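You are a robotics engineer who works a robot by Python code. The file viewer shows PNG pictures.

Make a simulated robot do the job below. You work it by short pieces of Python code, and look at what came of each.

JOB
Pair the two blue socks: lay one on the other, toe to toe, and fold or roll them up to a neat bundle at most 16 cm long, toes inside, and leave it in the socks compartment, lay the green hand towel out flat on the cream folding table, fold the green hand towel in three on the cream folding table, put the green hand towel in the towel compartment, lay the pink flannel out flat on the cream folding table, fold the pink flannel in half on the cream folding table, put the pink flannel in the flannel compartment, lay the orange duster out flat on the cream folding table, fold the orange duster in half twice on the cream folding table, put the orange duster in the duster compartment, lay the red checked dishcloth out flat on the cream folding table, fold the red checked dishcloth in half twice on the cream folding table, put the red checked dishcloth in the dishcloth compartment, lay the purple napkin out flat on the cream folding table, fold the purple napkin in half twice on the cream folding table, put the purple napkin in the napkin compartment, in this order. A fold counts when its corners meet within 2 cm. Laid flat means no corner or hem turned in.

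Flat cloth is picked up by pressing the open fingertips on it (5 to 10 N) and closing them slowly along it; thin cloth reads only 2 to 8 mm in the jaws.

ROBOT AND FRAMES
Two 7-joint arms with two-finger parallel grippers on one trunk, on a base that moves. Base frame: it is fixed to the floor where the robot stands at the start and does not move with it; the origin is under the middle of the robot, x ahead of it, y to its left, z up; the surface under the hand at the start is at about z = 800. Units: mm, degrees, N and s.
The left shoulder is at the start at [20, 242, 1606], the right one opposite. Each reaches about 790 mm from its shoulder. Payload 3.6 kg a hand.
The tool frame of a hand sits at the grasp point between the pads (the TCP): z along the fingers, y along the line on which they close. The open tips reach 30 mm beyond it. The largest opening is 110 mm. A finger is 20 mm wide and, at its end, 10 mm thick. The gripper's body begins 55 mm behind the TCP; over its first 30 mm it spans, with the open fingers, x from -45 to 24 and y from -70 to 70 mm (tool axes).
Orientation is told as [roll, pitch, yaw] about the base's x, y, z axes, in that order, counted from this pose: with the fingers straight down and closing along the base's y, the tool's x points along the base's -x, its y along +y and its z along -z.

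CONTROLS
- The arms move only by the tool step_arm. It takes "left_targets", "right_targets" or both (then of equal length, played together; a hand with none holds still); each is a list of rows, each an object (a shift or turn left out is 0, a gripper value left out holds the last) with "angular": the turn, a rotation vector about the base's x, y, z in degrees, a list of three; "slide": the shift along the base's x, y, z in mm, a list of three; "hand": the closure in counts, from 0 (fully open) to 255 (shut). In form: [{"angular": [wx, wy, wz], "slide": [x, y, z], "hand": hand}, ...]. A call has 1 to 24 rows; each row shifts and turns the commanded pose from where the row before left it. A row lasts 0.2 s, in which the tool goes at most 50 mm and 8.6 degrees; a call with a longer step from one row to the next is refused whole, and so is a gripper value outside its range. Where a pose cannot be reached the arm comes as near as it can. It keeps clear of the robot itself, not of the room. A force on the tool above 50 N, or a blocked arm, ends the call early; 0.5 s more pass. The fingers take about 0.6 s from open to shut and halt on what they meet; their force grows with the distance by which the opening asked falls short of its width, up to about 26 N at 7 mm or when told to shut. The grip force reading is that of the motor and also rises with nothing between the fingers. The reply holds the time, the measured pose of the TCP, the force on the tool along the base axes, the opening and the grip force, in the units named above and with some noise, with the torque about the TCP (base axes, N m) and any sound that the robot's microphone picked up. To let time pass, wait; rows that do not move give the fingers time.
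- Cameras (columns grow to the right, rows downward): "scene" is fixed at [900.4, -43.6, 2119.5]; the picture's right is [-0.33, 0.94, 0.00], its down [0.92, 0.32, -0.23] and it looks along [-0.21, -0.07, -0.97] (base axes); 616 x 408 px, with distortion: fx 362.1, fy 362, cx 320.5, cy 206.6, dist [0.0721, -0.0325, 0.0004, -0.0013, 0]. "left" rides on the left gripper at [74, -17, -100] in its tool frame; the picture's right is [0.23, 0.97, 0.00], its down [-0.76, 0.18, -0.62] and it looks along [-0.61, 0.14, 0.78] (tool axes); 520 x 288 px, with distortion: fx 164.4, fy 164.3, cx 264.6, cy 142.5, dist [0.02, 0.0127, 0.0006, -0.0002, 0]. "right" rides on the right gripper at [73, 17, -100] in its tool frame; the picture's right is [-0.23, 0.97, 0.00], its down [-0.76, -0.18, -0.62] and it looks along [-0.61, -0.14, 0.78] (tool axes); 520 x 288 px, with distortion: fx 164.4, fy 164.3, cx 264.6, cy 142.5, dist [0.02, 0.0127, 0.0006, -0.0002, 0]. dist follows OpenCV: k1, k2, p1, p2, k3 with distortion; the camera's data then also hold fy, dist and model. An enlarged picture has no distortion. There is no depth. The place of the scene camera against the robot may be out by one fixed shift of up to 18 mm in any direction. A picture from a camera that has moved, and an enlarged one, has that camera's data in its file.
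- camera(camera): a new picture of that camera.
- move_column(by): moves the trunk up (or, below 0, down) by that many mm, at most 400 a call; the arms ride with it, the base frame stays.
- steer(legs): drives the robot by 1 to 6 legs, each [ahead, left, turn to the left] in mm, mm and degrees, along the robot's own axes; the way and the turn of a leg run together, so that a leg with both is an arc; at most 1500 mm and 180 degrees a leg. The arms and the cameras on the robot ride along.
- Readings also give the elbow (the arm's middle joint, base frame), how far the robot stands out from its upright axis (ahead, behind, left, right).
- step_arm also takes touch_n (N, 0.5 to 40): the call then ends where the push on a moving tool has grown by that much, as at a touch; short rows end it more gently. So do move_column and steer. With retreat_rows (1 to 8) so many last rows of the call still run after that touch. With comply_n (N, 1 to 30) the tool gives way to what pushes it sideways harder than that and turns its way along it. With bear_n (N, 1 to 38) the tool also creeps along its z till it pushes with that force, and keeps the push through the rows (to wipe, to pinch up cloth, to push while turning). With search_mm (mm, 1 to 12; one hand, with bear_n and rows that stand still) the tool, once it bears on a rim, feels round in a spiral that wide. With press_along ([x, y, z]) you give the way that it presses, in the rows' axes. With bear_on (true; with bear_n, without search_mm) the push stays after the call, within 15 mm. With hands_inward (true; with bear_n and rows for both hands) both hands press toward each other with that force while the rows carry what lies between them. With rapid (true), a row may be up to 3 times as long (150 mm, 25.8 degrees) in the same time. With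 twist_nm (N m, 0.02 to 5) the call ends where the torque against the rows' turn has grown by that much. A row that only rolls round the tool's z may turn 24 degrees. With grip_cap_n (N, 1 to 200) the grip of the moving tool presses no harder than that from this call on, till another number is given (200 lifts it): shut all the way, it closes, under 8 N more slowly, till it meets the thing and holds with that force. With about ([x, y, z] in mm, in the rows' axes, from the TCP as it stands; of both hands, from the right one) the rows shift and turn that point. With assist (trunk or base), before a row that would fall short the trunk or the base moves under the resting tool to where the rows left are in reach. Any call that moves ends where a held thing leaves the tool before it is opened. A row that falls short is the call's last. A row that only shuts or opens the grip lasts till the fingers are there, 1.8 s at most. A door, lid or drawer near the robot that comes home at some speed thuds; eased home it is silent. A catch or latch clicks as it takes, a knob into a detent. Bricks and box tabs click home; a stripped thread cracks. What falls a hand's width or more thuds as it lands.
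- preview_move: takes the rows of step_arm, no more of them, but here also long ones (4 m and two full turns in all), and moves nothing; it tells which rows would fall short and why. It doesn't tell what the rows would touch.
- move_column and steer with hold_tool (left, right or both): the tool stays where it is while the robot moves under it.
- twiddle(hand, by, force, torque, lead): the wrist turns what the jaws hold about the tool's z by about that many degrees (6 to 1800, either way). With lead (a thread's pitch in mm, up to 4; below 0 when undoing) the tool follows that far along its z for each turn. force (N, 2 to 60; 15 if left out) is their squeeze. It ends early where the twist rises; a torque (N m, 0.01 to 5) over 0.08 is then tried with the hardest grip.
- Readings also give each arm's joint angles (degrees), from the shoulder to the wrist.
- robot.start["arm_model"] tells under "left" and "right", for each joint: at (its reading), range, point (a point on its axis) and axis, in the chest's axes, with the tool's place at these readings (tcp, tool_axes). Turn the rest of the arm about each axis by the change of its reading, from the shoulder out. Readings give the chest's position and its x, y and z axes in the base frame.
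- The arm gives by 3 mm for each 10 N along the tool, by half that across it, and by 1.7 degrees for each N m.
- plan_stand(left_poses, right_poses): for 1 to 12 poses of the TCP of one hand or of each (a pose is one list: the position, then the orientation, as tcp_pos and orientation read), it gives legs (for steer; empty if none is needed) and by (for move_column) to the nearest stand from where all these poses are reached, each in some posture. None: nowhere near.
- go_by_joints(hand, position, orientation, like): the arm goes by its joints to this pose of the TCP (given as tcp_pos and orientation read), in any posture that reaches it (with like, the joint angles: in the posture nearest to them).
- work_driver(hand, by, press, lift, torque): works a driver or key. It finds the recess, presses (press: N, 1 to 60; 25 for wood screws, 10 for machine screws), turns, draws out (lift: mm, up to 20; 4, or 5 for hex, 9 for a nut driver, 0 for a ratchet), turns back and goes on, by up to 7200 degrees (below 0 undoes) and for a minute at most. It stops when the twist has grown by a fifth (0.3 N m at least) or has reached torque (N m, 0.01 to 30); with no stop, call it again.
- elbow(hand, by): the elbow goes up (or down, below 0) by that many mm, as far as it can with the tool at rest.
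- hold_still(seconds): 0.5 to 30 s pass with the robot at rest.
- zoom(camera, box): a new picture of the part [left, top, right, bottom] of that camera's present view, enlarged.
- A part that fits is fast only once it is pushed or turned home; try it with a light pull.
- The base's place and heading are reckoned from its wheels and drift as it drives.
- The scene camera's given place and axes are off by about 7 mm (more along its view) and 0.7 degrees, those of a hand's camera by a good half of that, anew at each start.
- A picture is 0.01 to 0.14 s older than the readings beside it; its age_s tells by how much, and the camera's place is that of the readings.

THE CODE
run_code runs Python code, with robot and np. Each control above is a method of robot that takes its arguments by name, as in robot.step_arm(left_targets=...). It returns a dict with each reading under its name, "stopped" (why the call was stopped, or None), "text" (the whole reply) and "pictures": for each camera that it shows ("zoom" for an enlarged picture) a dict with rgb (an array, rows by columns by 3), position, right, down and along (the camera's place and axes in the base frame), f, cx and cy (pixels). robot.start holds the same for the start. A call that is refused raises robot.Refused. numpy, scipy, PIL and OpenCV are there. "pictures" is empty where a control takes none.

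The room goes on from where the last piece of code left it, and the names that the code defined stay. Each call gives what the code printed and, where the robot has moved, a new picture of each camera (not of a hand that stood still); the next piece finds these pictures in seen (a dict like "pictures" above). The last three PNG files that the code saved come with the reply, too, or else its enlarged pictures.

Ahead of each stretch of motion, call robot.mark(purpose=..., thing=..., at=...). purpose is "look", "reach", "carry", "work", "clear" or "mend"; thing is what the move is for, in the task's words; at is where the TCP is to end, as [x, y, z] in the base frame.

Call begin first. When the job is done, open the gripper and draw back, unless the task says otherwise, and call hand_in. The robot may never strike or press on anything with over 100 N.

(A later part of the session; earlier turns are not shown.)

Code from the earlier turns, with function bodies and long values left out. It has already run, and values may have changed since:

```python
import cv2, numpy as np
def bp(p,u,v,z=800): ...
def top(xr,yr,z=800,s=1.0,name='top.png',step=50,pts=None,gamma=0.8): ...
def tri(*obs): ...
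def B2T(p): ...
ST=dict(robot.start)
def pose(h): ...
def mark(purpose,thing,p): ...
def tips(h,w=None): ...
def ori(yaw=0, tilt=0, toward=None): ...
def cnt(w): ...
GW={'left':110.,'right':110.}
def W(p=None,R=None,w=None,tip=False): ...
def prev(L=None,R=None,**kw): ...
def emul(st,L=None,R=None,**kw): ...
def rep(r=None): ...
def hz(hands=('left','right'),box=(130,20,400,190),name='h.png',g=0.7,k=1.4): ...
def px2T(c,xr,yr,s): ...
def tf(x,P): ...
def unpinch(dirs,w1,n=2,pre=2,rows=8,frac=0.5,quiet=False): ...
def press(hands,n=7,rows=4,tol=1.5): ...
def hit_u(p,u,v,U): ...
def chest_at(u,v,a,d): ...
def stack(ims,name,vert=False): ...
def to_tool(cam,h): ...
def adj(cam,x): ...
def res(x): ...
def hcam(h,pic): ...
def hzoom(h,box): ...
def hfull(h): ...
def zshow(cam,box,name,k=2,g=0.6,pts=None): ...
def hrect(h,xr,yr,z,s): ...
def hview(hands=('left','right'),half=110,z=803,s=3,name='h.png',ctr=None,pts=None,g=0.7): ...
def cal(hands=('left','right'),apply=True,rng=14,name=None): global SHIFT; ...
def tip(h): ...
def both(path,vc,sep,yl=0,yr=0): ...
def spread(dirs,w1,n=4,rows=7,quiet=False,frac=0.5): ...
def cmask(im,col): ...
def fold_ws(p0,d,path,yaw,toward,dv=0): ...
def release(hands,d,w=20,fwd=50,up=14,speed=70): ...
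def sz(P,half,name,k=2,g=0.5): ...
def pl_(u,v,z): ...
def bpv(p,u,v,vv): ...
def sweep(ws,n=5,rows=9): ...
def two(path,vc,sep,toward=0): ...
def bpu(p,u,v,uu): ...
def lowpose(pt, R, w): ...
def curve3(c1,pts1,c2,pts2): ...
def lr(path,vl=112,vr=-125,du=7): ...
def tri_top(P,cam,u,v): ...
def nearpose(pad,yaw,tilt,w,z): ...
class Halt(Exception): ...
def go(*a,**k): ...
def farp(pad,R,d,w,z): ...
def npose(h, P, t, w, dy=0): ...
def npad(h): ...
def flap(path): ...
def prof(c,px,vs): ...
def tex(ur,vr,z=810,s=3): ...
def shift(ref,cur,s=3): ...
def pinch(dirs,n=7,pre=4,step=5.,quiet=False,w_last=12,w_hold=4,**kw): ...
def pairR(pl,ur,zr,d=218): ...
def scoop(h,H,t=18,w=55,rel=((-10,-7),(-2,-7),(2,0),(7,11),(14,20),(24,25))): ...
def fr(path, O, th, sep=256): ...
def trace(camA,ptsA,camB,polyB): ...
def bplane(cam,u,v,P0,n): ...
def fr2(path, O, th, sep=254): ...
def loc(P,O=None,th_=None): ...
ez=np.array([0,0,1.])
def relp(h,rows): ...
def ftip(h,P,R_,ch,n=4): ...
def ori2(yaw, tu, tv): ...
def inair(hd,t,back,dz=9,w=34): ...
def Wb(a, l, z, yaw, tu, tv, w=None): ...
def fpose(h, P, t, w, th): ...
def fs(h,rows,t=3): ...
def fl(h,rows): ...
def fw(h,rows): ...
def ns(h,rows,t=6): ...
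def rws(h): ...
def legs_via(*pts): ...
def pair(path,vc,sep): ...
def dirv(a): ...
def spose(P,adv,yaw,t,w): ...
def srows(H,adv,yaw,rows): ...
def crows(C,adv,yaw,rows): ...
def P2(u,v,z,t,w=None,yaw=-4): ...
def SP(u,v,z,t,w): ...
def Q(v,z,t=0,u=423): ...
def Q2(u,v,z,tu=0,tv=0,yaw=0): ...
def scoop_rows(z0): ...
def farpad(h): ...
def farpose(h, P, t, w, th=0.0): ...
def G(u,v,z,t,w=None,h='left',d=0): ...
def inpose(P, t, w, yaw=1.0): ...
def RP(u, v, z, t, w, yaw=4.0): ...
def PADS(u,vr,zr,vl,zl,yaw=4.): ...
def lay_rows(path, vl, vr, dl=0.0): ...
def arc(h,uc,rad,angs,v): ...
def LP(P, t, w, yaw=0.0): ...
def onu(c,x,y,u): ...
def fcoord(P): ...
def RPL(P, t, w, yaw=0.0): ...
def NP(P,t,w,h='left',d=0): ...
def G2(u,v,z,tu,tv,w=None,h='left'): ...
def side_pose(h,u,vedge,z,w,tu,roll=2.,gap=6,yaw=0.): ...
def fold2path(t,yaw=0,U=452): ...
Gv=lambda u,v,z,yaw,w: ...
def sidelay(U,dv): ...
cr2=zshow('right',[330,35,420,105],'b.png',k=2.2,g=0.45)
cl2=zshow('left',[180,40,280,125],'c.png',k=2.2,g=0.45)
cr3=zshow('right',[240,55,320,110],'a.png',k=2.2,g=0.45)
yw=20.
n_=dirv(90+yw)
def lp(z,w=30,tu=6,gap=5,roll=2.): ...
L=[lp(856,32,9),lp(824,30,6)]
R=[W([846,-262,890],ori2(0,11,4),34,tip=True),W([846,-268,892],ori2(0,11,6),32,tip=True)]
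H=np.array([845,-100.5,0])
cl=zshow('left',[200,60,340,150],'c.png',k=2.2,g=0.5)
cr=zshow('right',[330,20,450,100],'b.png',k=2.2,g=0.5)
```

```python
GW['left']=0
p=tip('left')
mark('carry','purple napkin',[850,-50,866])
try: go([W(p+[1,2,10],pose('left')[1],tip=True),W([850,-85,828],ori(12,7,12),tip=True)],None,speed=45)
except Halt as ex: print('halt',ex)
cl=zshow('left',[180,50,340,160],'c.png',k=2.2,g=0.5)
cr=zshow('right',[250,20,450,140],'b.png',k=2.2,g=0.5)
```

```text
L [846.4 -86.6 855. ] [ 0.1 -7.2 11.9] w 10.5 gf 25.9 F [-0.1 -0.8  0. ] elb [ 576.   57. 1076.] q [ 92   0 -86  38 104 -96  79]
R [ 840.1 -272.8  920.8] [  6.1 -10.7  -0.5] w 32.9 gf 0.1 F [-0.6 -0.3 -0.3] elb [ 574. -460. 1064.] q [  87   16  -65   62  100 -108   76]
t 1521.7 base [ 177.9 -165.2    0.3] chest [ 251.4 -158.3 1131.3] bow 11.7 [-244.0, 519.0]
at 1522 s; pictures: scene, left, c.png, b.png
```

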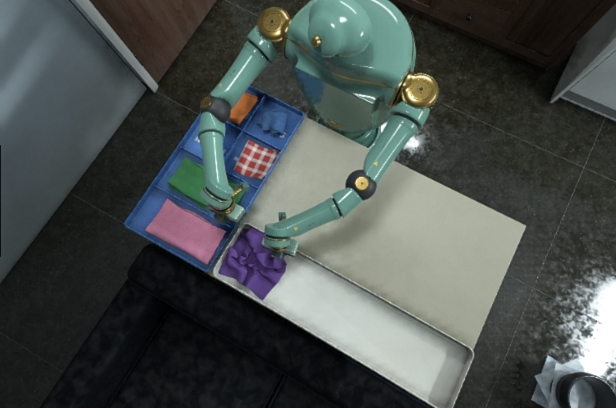

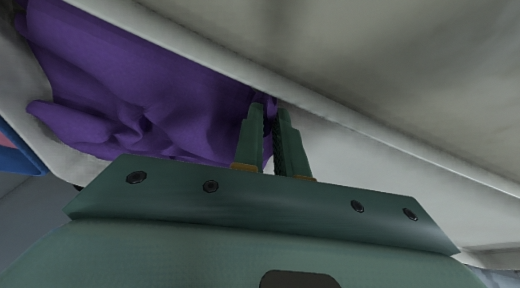

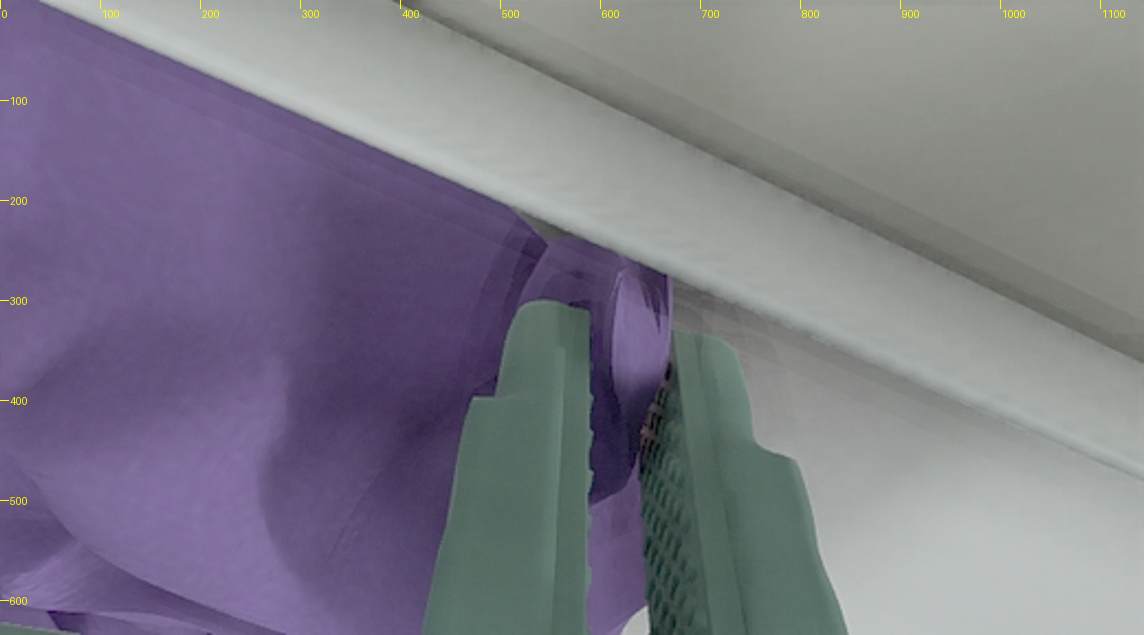

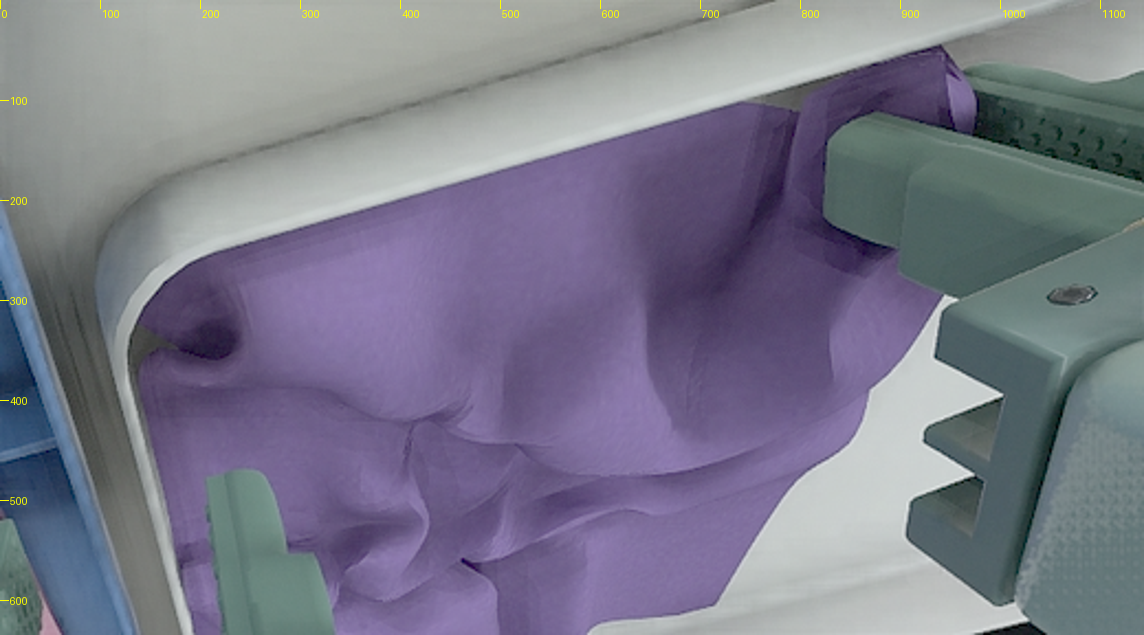

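```python
try: go([W([856,-60,838],ori(4,9,4),tip=True),W([858,-38,842],ori(0,10,0),tip=True)],None,speed=50)
except Halt as ex: print('halt',ex)
cl=zshow('left',[180,50,340,160],'c.png',k=2.2,g=0.5)
cr=zshow('right',[250,20,450,140],'b.png',k=2.2,g=0.5)
top((780,1060),(-300,20),808,3.5,'a.png',gamma=0.55);
```

```text
L [851.9 -36.1 872.7] [  0.1 -10.    0.1] w 10.5 gf 25.7 F [0.6 0.2 0.9] elb [ 577.  121. 1078.] q [ 92  12 -84  51 102 -95  68]
R [ 840.1 -272.6  920.8] [  6.1 -10.7  -0.5] w 32.9 gf 0.1 F [-0.8 -0.7  0.1] elb [ 574. -460. 1064.] q [  87   16  -65   62  100 -108   76]
t 1523.3 base [ 177.9 -165.2    0.3] chest [ 251.4 -158.1 1131.3] bow 11.7 [-244.0, 519.0]
at 1523 s; pictures: scene, left, c.png, b.png, a.png
```

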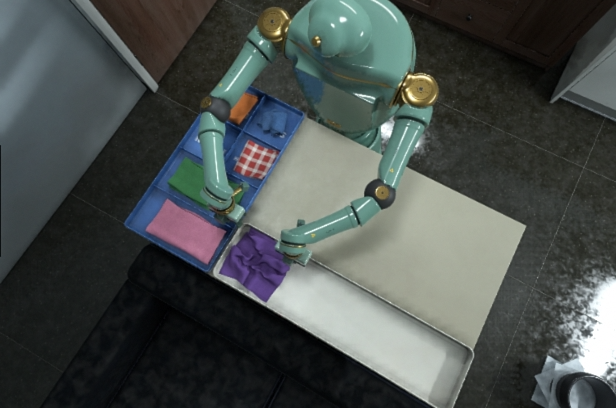

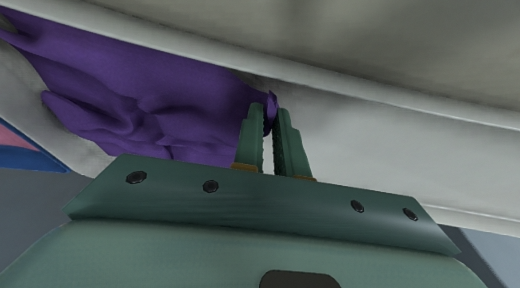

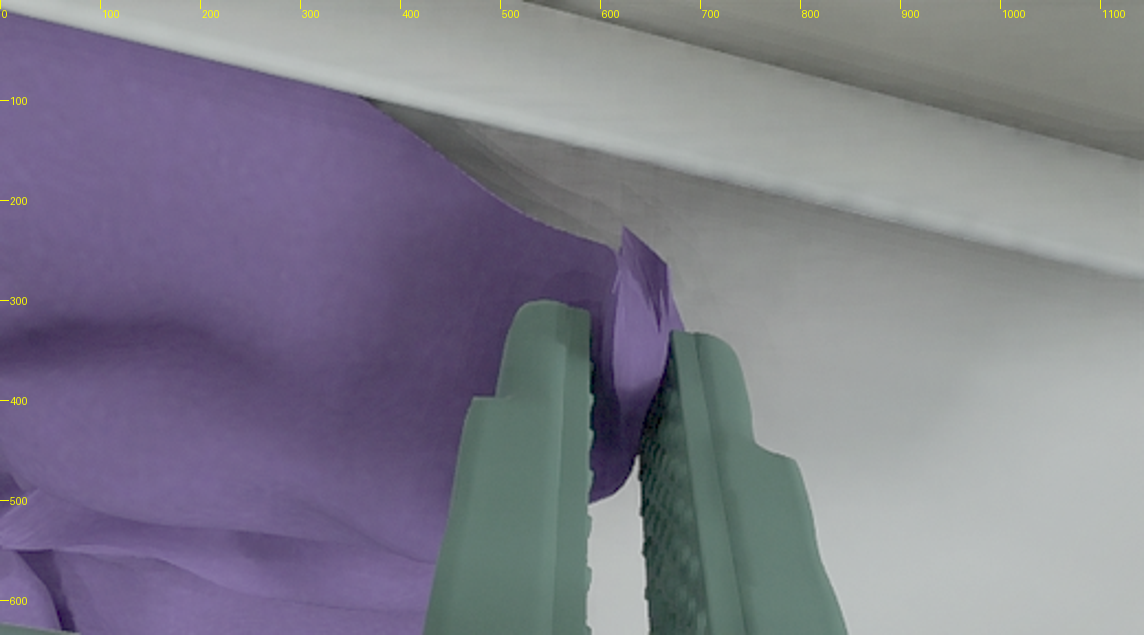

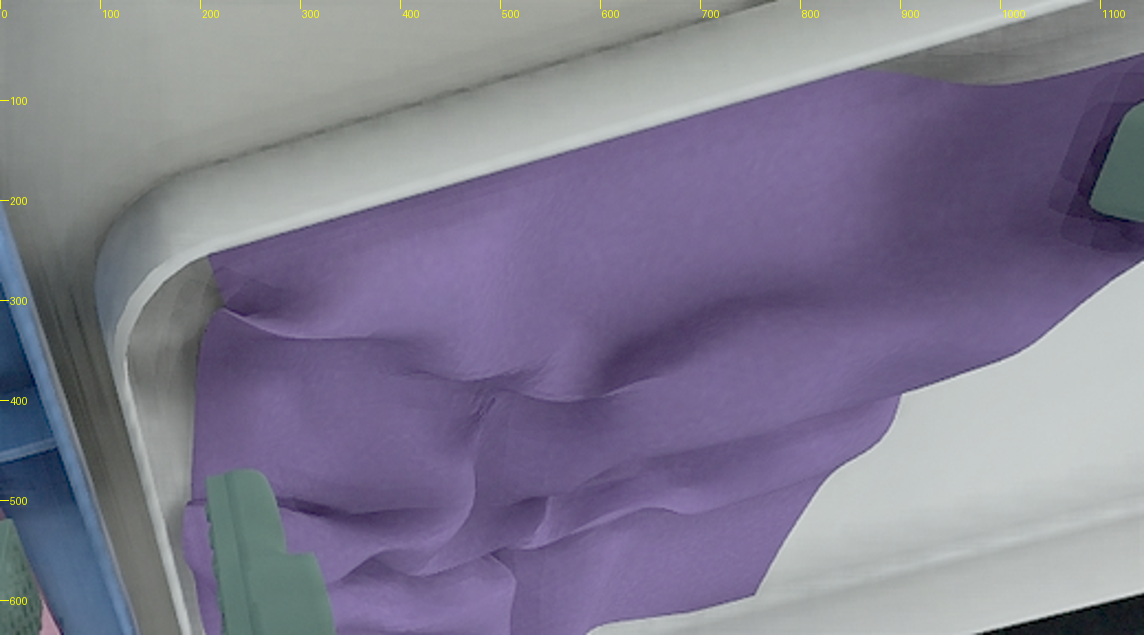

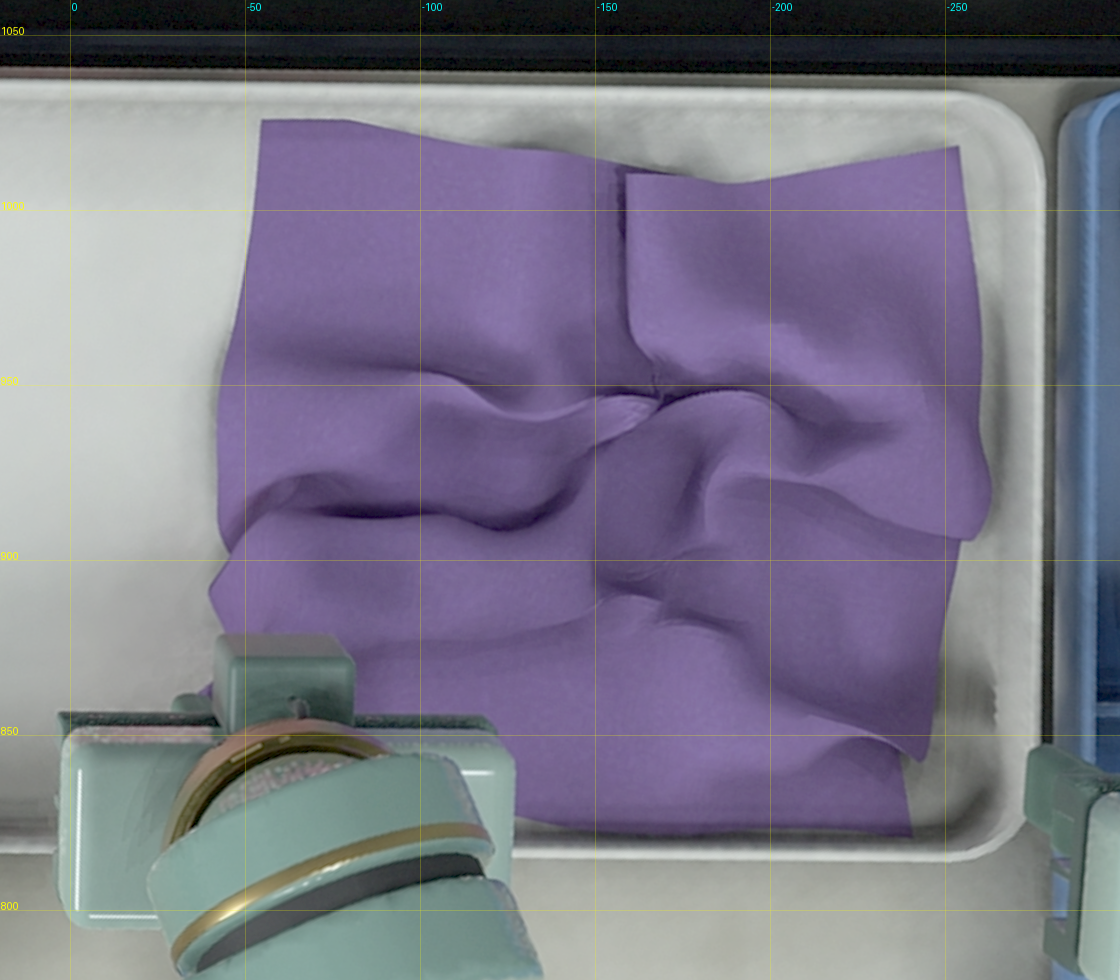

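```python
mark('reach','purple napkin',[846,-196,885])
try: go([W([864,-20,838],ori(0,10,0),tip=True),W([868,-3,836],ori(0,11,0),tip=True)],[W([848,-240,880],ori2(0,10,3),34,tip=True),W([848,-205,858],ori2(0,8,2),36,tip=True)],speed=60)
except Halt as ex: print('halt',ex)
cr=zshow('right',[200,20,380,140],'b.png',k=2.2,g=0.5)
top((780,1060),(-300,20),808,3.5,'a.png',gamma=0.55);
```

```text
L [863.5  -4.3 865.2] [  0.1 -10.9   0.2] w 10.5 gf 26.0 F [-0.4 -0.4 -0.6] elb [ 569.  133. 1074.] q [ 91  14 -83  49 101 -93  63]
R [ 845.7 -207.1  886. ] [ 2.2 -8.3  0.2] w 35.7 gf 0.0 F [ 0.4  0.8 -0.2] elb [ 577. -378. 1065.] q [  88    1  -68   44   94 -105   72]
t 1525.6 base [ 177.9 -165.2    0.3] chest [ 251.4 -158.  1131.3] bow 11.7 [-244.0, 519.0]
at 1526 s; pictures: scene, right, left, b.png, a.png
```

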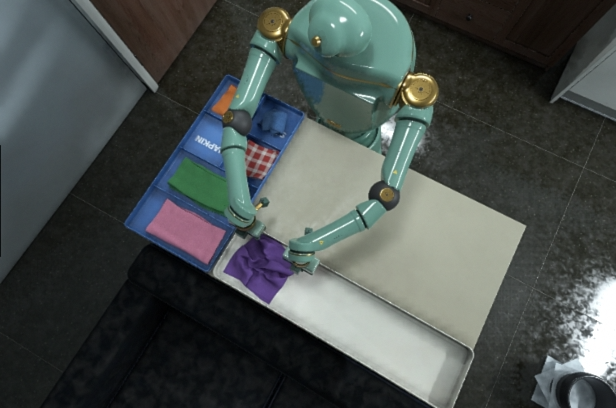

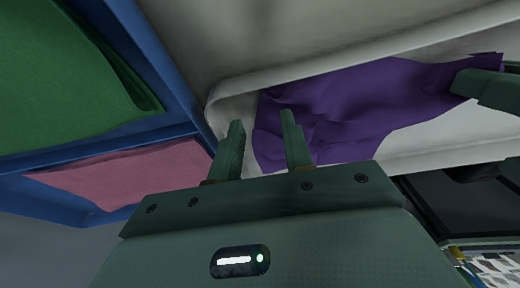

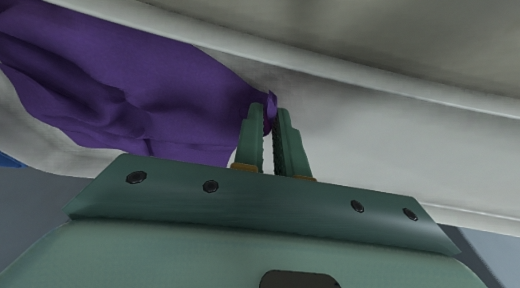

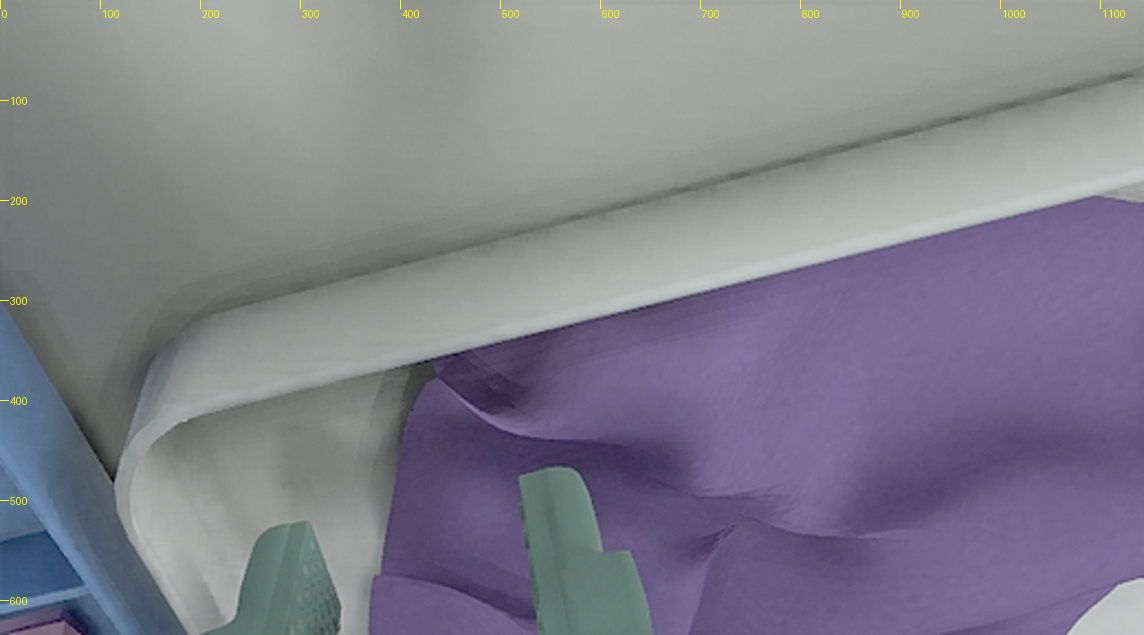

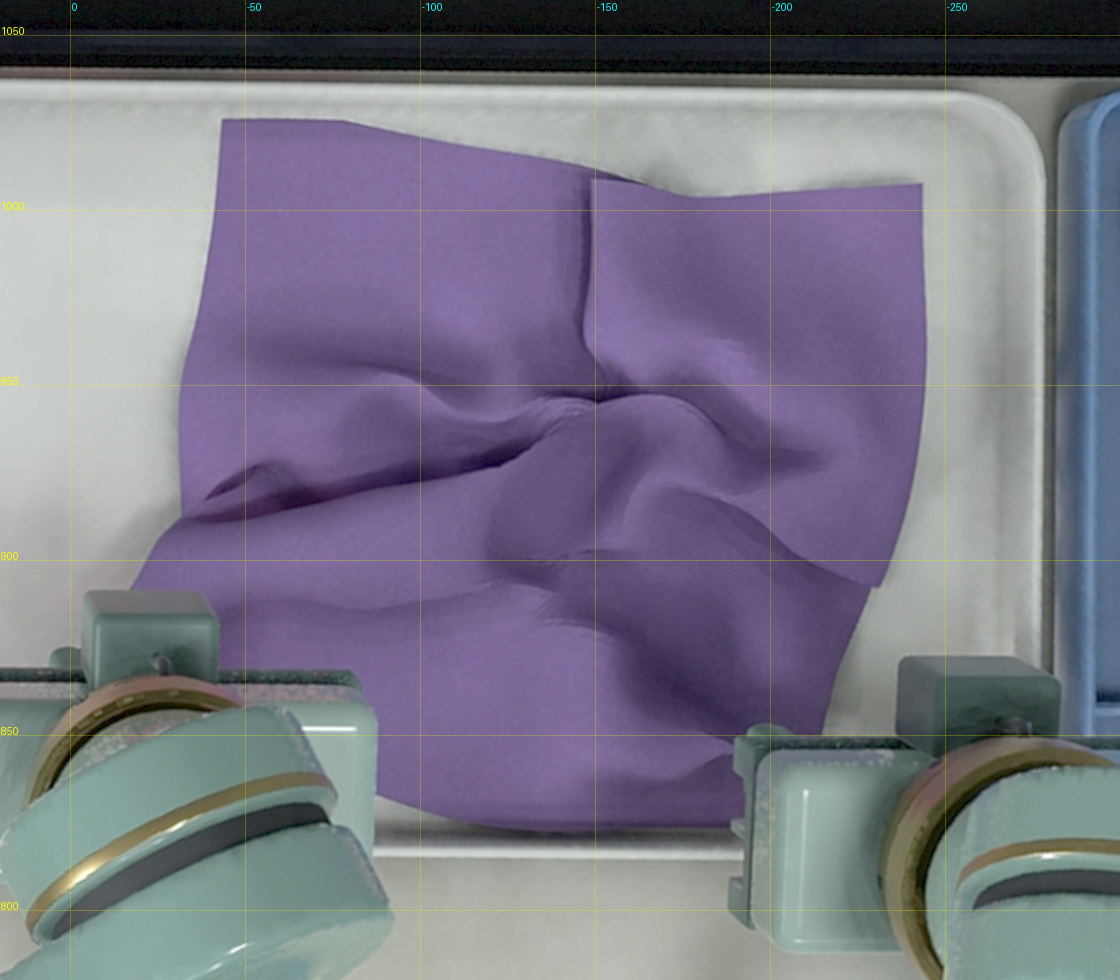

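```python
print([bp(cr,*p,807).round(1).tolist() for p in ((432,360),(437,378),(410,415),(395,490))],[bp(cr,*p,845).round(1).tolist() for p in ((300,392),(600,320))])
vr=bp(cr,425,390,807)[1]
go(None,[side_pose('right',843,vr,850,36,7),side_pose('right',842,vr,822,36,6)],speed=60)
print(tips('right')[:,:2].mean(1))
cr=zshow('right',[190,50,340,150],'b.png',k=2.2,g=0.5)
```

```text
[[841.4, -200.5, 807.0], [845.6, -200.4, 807.0], [852.6, -208.0, 807.0], [870.8, -216.2, 807.0]] [[821.1, -220.3, 845.0], [821.4, -171.2, 845.0]]
L [863.6  -4.5 865.3] [  0.1 -10.9   0.1] w 10.5 gf 25.8 F [-0.3 -0.  -0.7] elb [ 573.  132. 1078.] q [ 91  14 -83  49 101 -93  63]
R [ 836.9 -191.6  852.4] [ 1.9 -5.6 -0.5] w 35.7 gf 0.2 F [ 0.9  0.5 -0.3] elb [ 573. -351. 1053.] q [  86   -4  -68   36   93 -102   69]
t 1527.2 base [ 177.9 -165.2    0.3] chest [ 251.4 -158.  1131.3] bow 11.7 [-244.0, 519.0]
[[ 839.8 -208.5  822. ]
 [ 840.  -172.8  823.1]]
at 1527 s; pictures: scene, right, b.png
```

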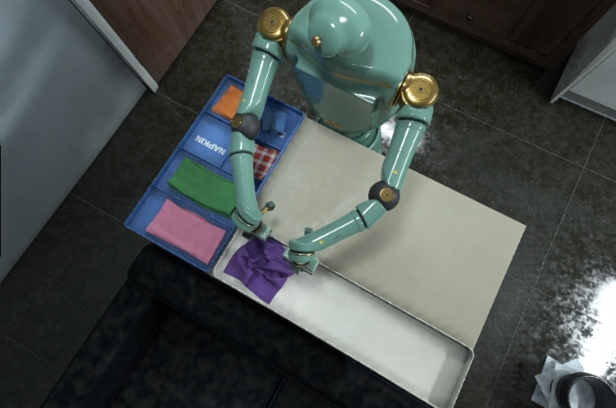

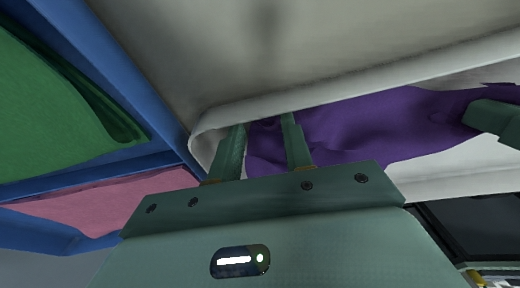

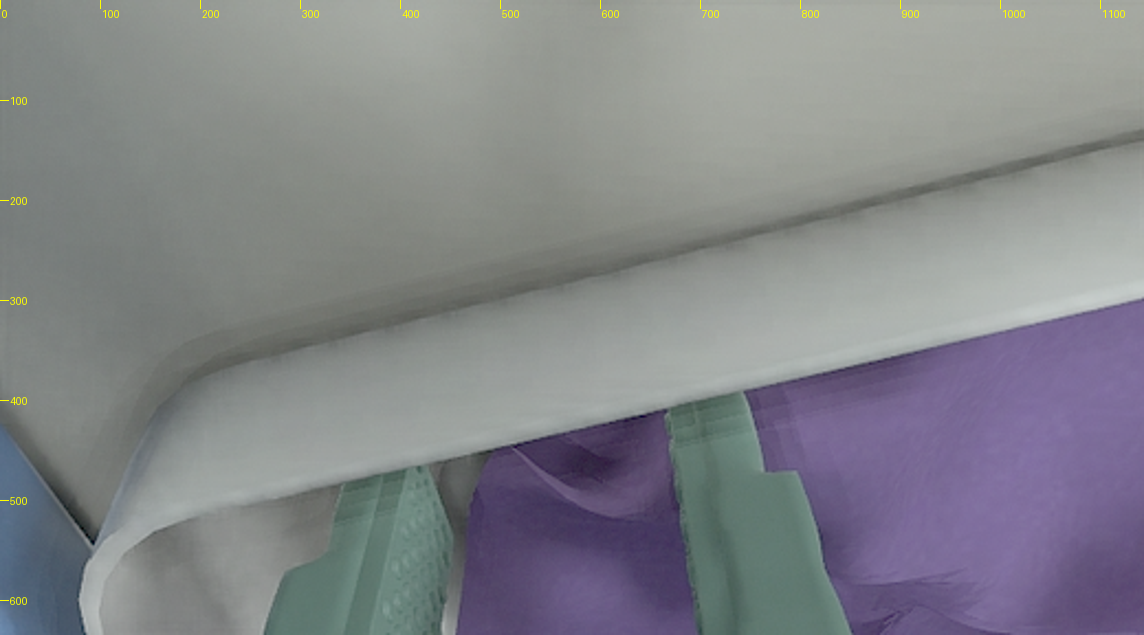

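```python
vr=-204.5
mark('work','purple napkin',[838,-200,836])
go(None,[side_pose('right',841,vr,808,36,6)],speed=35,quiet=True)
r=press(['right'],n=5,rows=2)
print(tips('right')[:,:2].mean(1),B2T(ST['right_contact_force']))
r=pinch({'right':[0,0.3,0]},n=5,pre=0,step=4)
GW['right']=0
p=tip('right')
try: go(None,[W(p+[2,2,14],pose('right')[1],tip=True),W([856,-186,836],ori(0,10),tip=True)],speed=45)
except Halt as ex: print('halt',ex)
cr=zshow('right',[190,50,340,150],'b.png',k=2.2,g=0.5)
top((780,1060),(-300,20),815,3.5,'a.png',gamma=0.55);
```

```text
[[ 842.2 -211.1  805.1]
 [ 842.1 -175.3  806.1]] [0.6 1.1 6.3]
L [863.4  -4.6 865.2] [  0.1 -10.9   0.1] w 10.5 gf 25.6 F [ 0.6 -0.7 -0.6] elb [ 573.  132. 1078.] q [ 91  14 -83  49 101 -93  63]
R [ 838.5 -188.6  836.3] [ 1.9 -6.1  0.1] w 1.9 gf 1.4 F [ 1.  -0.7  5.3] elb [ 571. -341. 1051.] q [ 85  -5 -69  33  90 -98  66]
t 1532.7 base [ 177.9 -165.2    0.3] chest [ 251.3 -158.1 1131.3] bow 11.7 [-244.0, 519.0]
L [863.6  -4.5 865.3] [  0.1 -10.9   0.1] w 10.5 gf 25.6 F [ 0.6  0.2 -0.1] elb [ 573.  132. 1078.] q [ 91  14 -83  49 101 -93  63]
R [ 852.1 -185.7  863.2] [ 0.3 -9.9 -0. ] w 2.1 gf 1.8 F [0.3 0.8 0. ] elb [ 573. -344. 1060.] q [ 88  -6 -69  34  88 -99  68]
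t 1534.3 base [ 177.9 -165.2    0.3] chest [ 251.5 -158.  1131.3] bow 11.7 [-244.0, 519.0]
at 1534 s; pictures: scene, right, b.png, a.png
```

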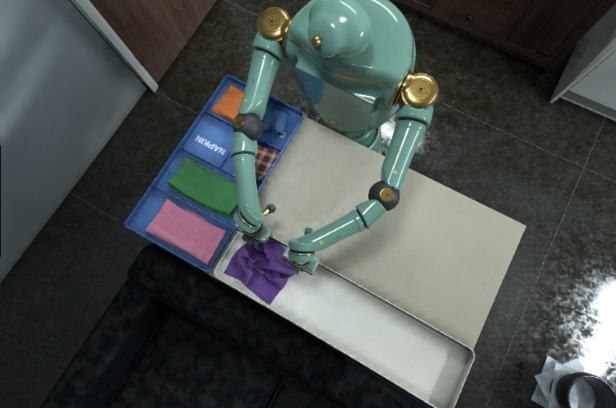

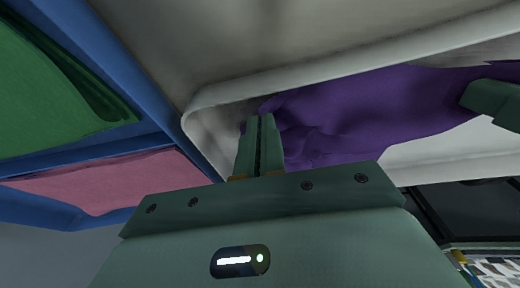

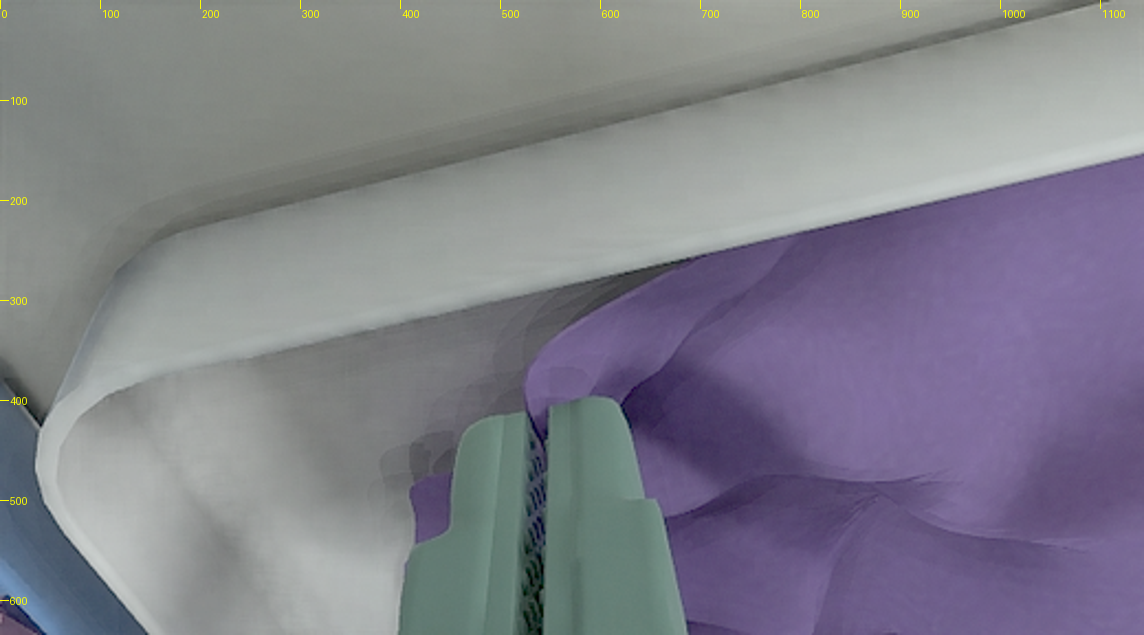

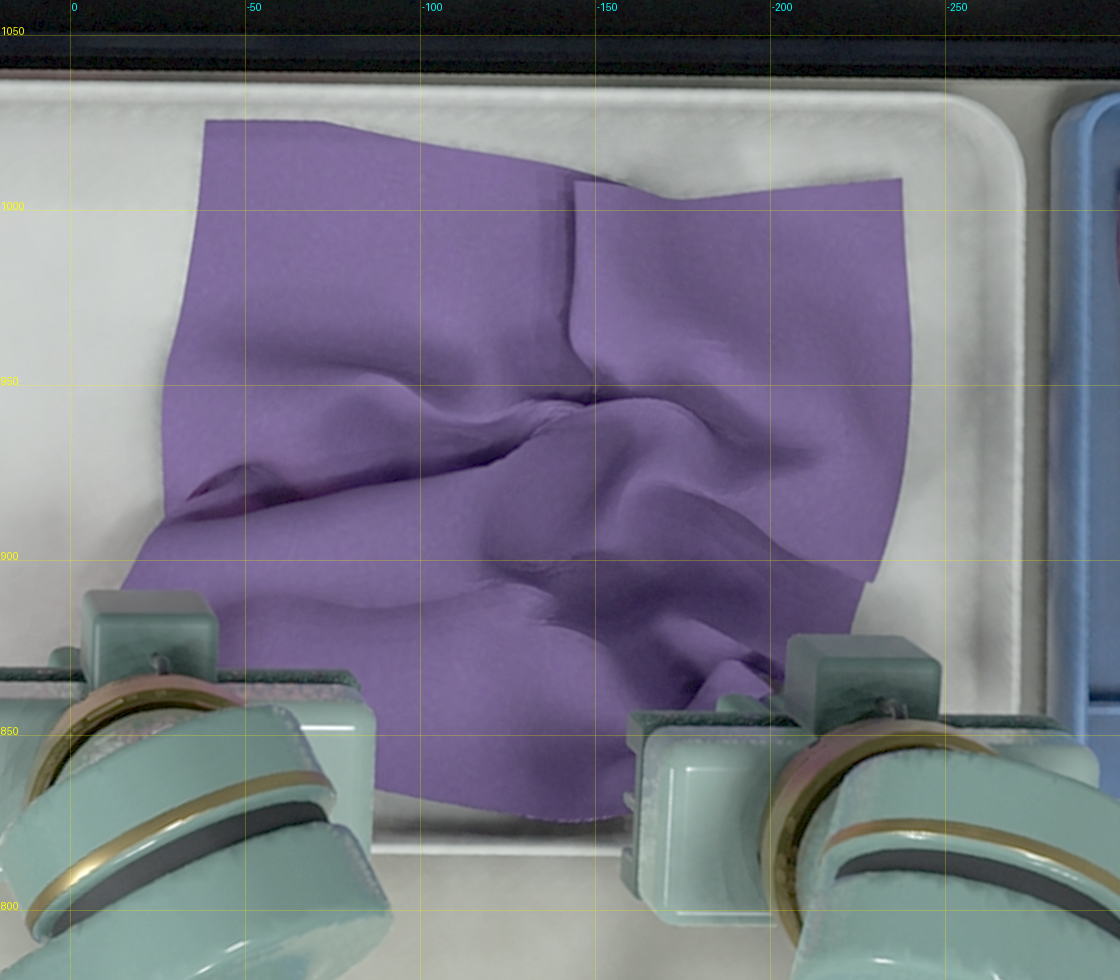

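```python
mark('carry','purple napkin',[862,-6,935])
try: go([W([866,-6,870],ori(0,13),tip=True),W([868,-6,905],ori(0,15),tip=True)],[W([862,-188,870],ori(0,13),tip=True),W([868,-188,905],ori(0,15),tip=True)],speed=70)
except Halt as ex: print('halt',ex)
cr=zshow('right',[170,30,380,160],'b.png',k=2.2,g=0.5)
cl=zshow('left',[150,30,360,160],'c.png',k=2.2,g=0.5)
top((780,1060),(-300,60),830,3.,'a.png',gamma=0.55);
```

```text
L [858.7  -4.4 934.3] [ -0.1 -14.7  -0.1] w 10.5 gf 26.3 F [ 0.2 -0.6 -0.6] elb [ 572.  160. 1106.] q [ 96  19 -81  60 103 -99  71]
R [ 859.8 -189.4  934.1] [ -0.2 -15.2   0.1] w 2.1 gf 1.1 F [ 0.1 -0.6 -0.3] elb [ 582. -361. 1087.] q [  92   -2  -67   45   90 -106   76]
t 1536.1 base [ 177.9 -165.2    0.3] chest [ 251.4 -158.2 1131.3] bow 11.7 [-244.0, 519.0]
at 1536 s; pictures: scene, right, left, b.png, c.png, a.png
```

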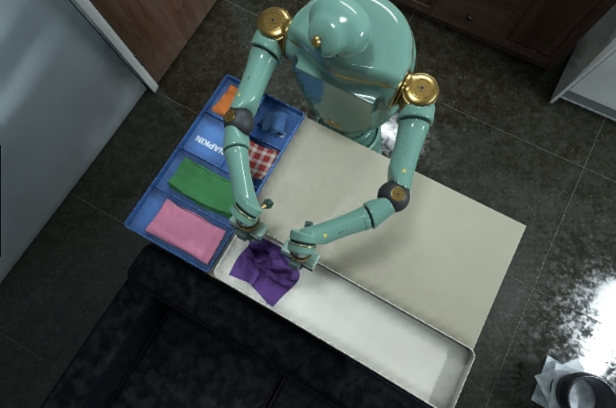

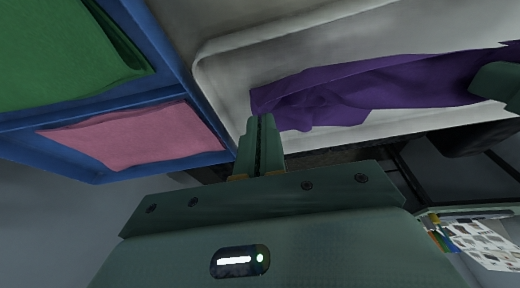

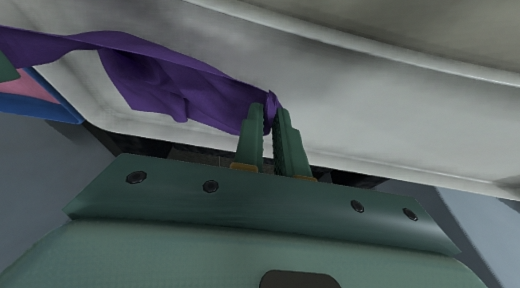

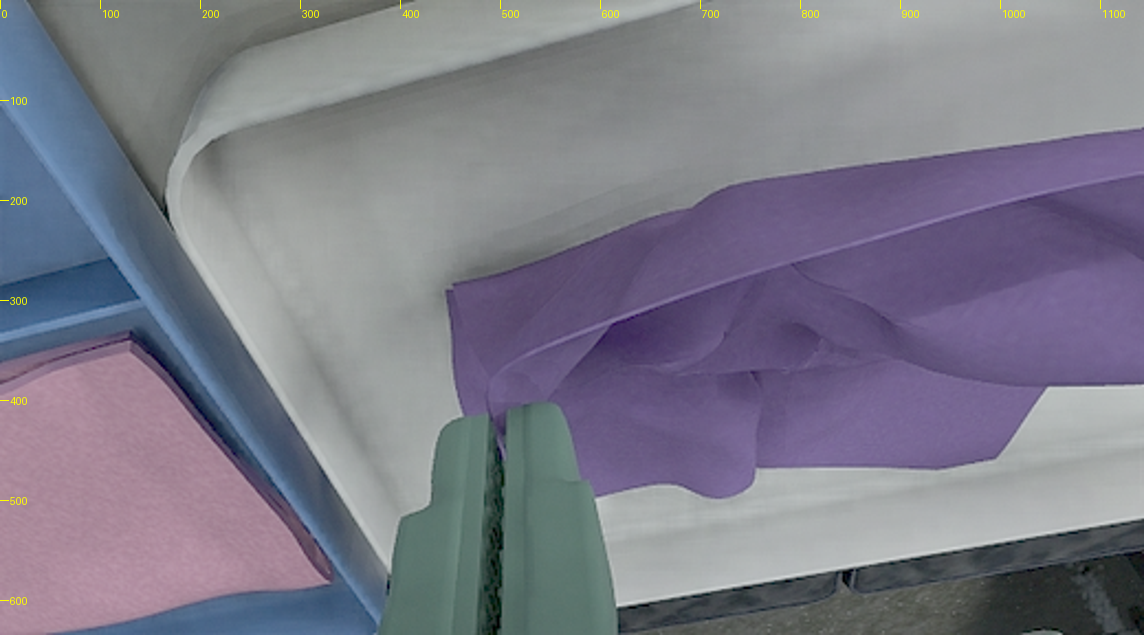

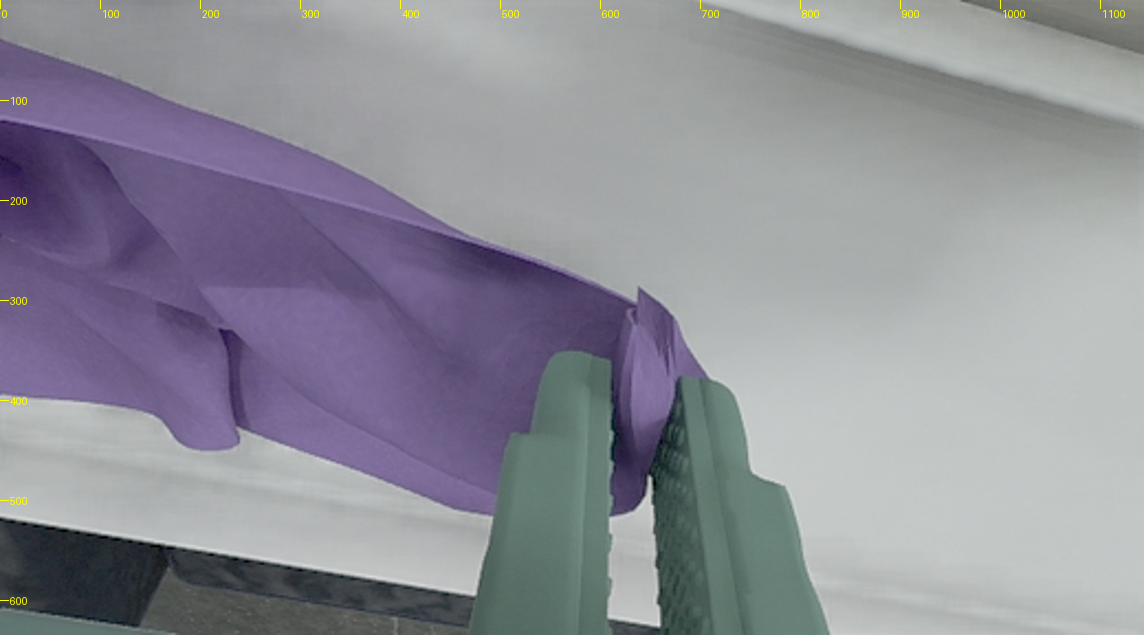

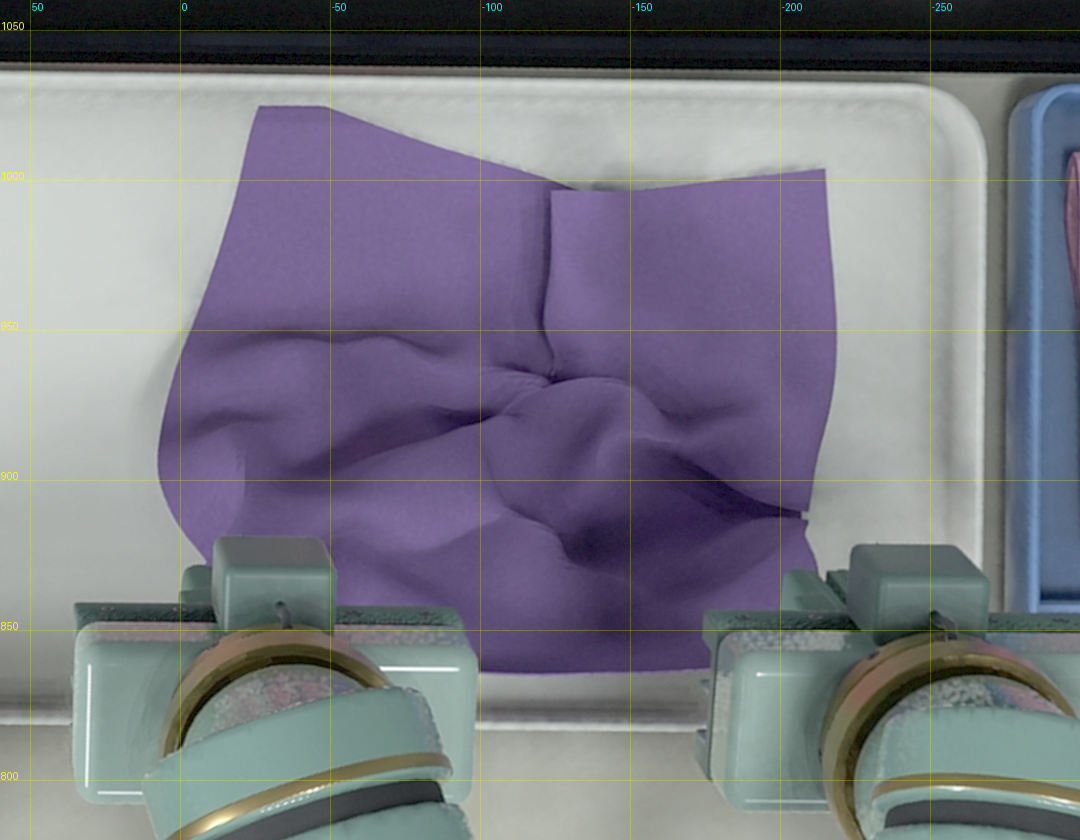

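```python
L,R=pair([(872,960,17),(872,1030,20),(862,1112,23)],-97,187)
print(prev(L,R)[1][:200])
mark('carry','purple napkin',L[-1][0])
try: go(L,R,speed=110)
except Halt as ex: print('halt',ex)
cr=zshow('right',[170,0,420,170],'b.png',k=2.2,g=0.5)
cl=zshow('left',[110,0,360,170],'c.png',k=2.2,g=0.5)
cs=sz([870,-97,1000],45,'a.png',g=0.5)
```

```text
every row is in reach
L [ 850.5   -5.  1138.7] [ -0.2 -22.9   0.3] w 10.5 gf 25.3 F [ 0.6  0.8 -0.2] elb [ 561.  157. 1208.] q [ 115   18  -77   60  116 -116   78]
R [ 852.1 -189.3 1139.9] [  0.1 -22.5  -0.3] w 2.1 gf 1.1 F [-0.3  0.4  0.4] elb [ 574. -358. 1195.] q [ 112   -3  -62   44  103 -124   84]
t 1539.7 base [ 177.9 -165.2    0.3] chest [ 251.9 -159.8 1132.3] bow 11.7 [-244.0, 519.0]
at 1541 s; pictures: scene, right, left, b.png, c.png, a.png
```

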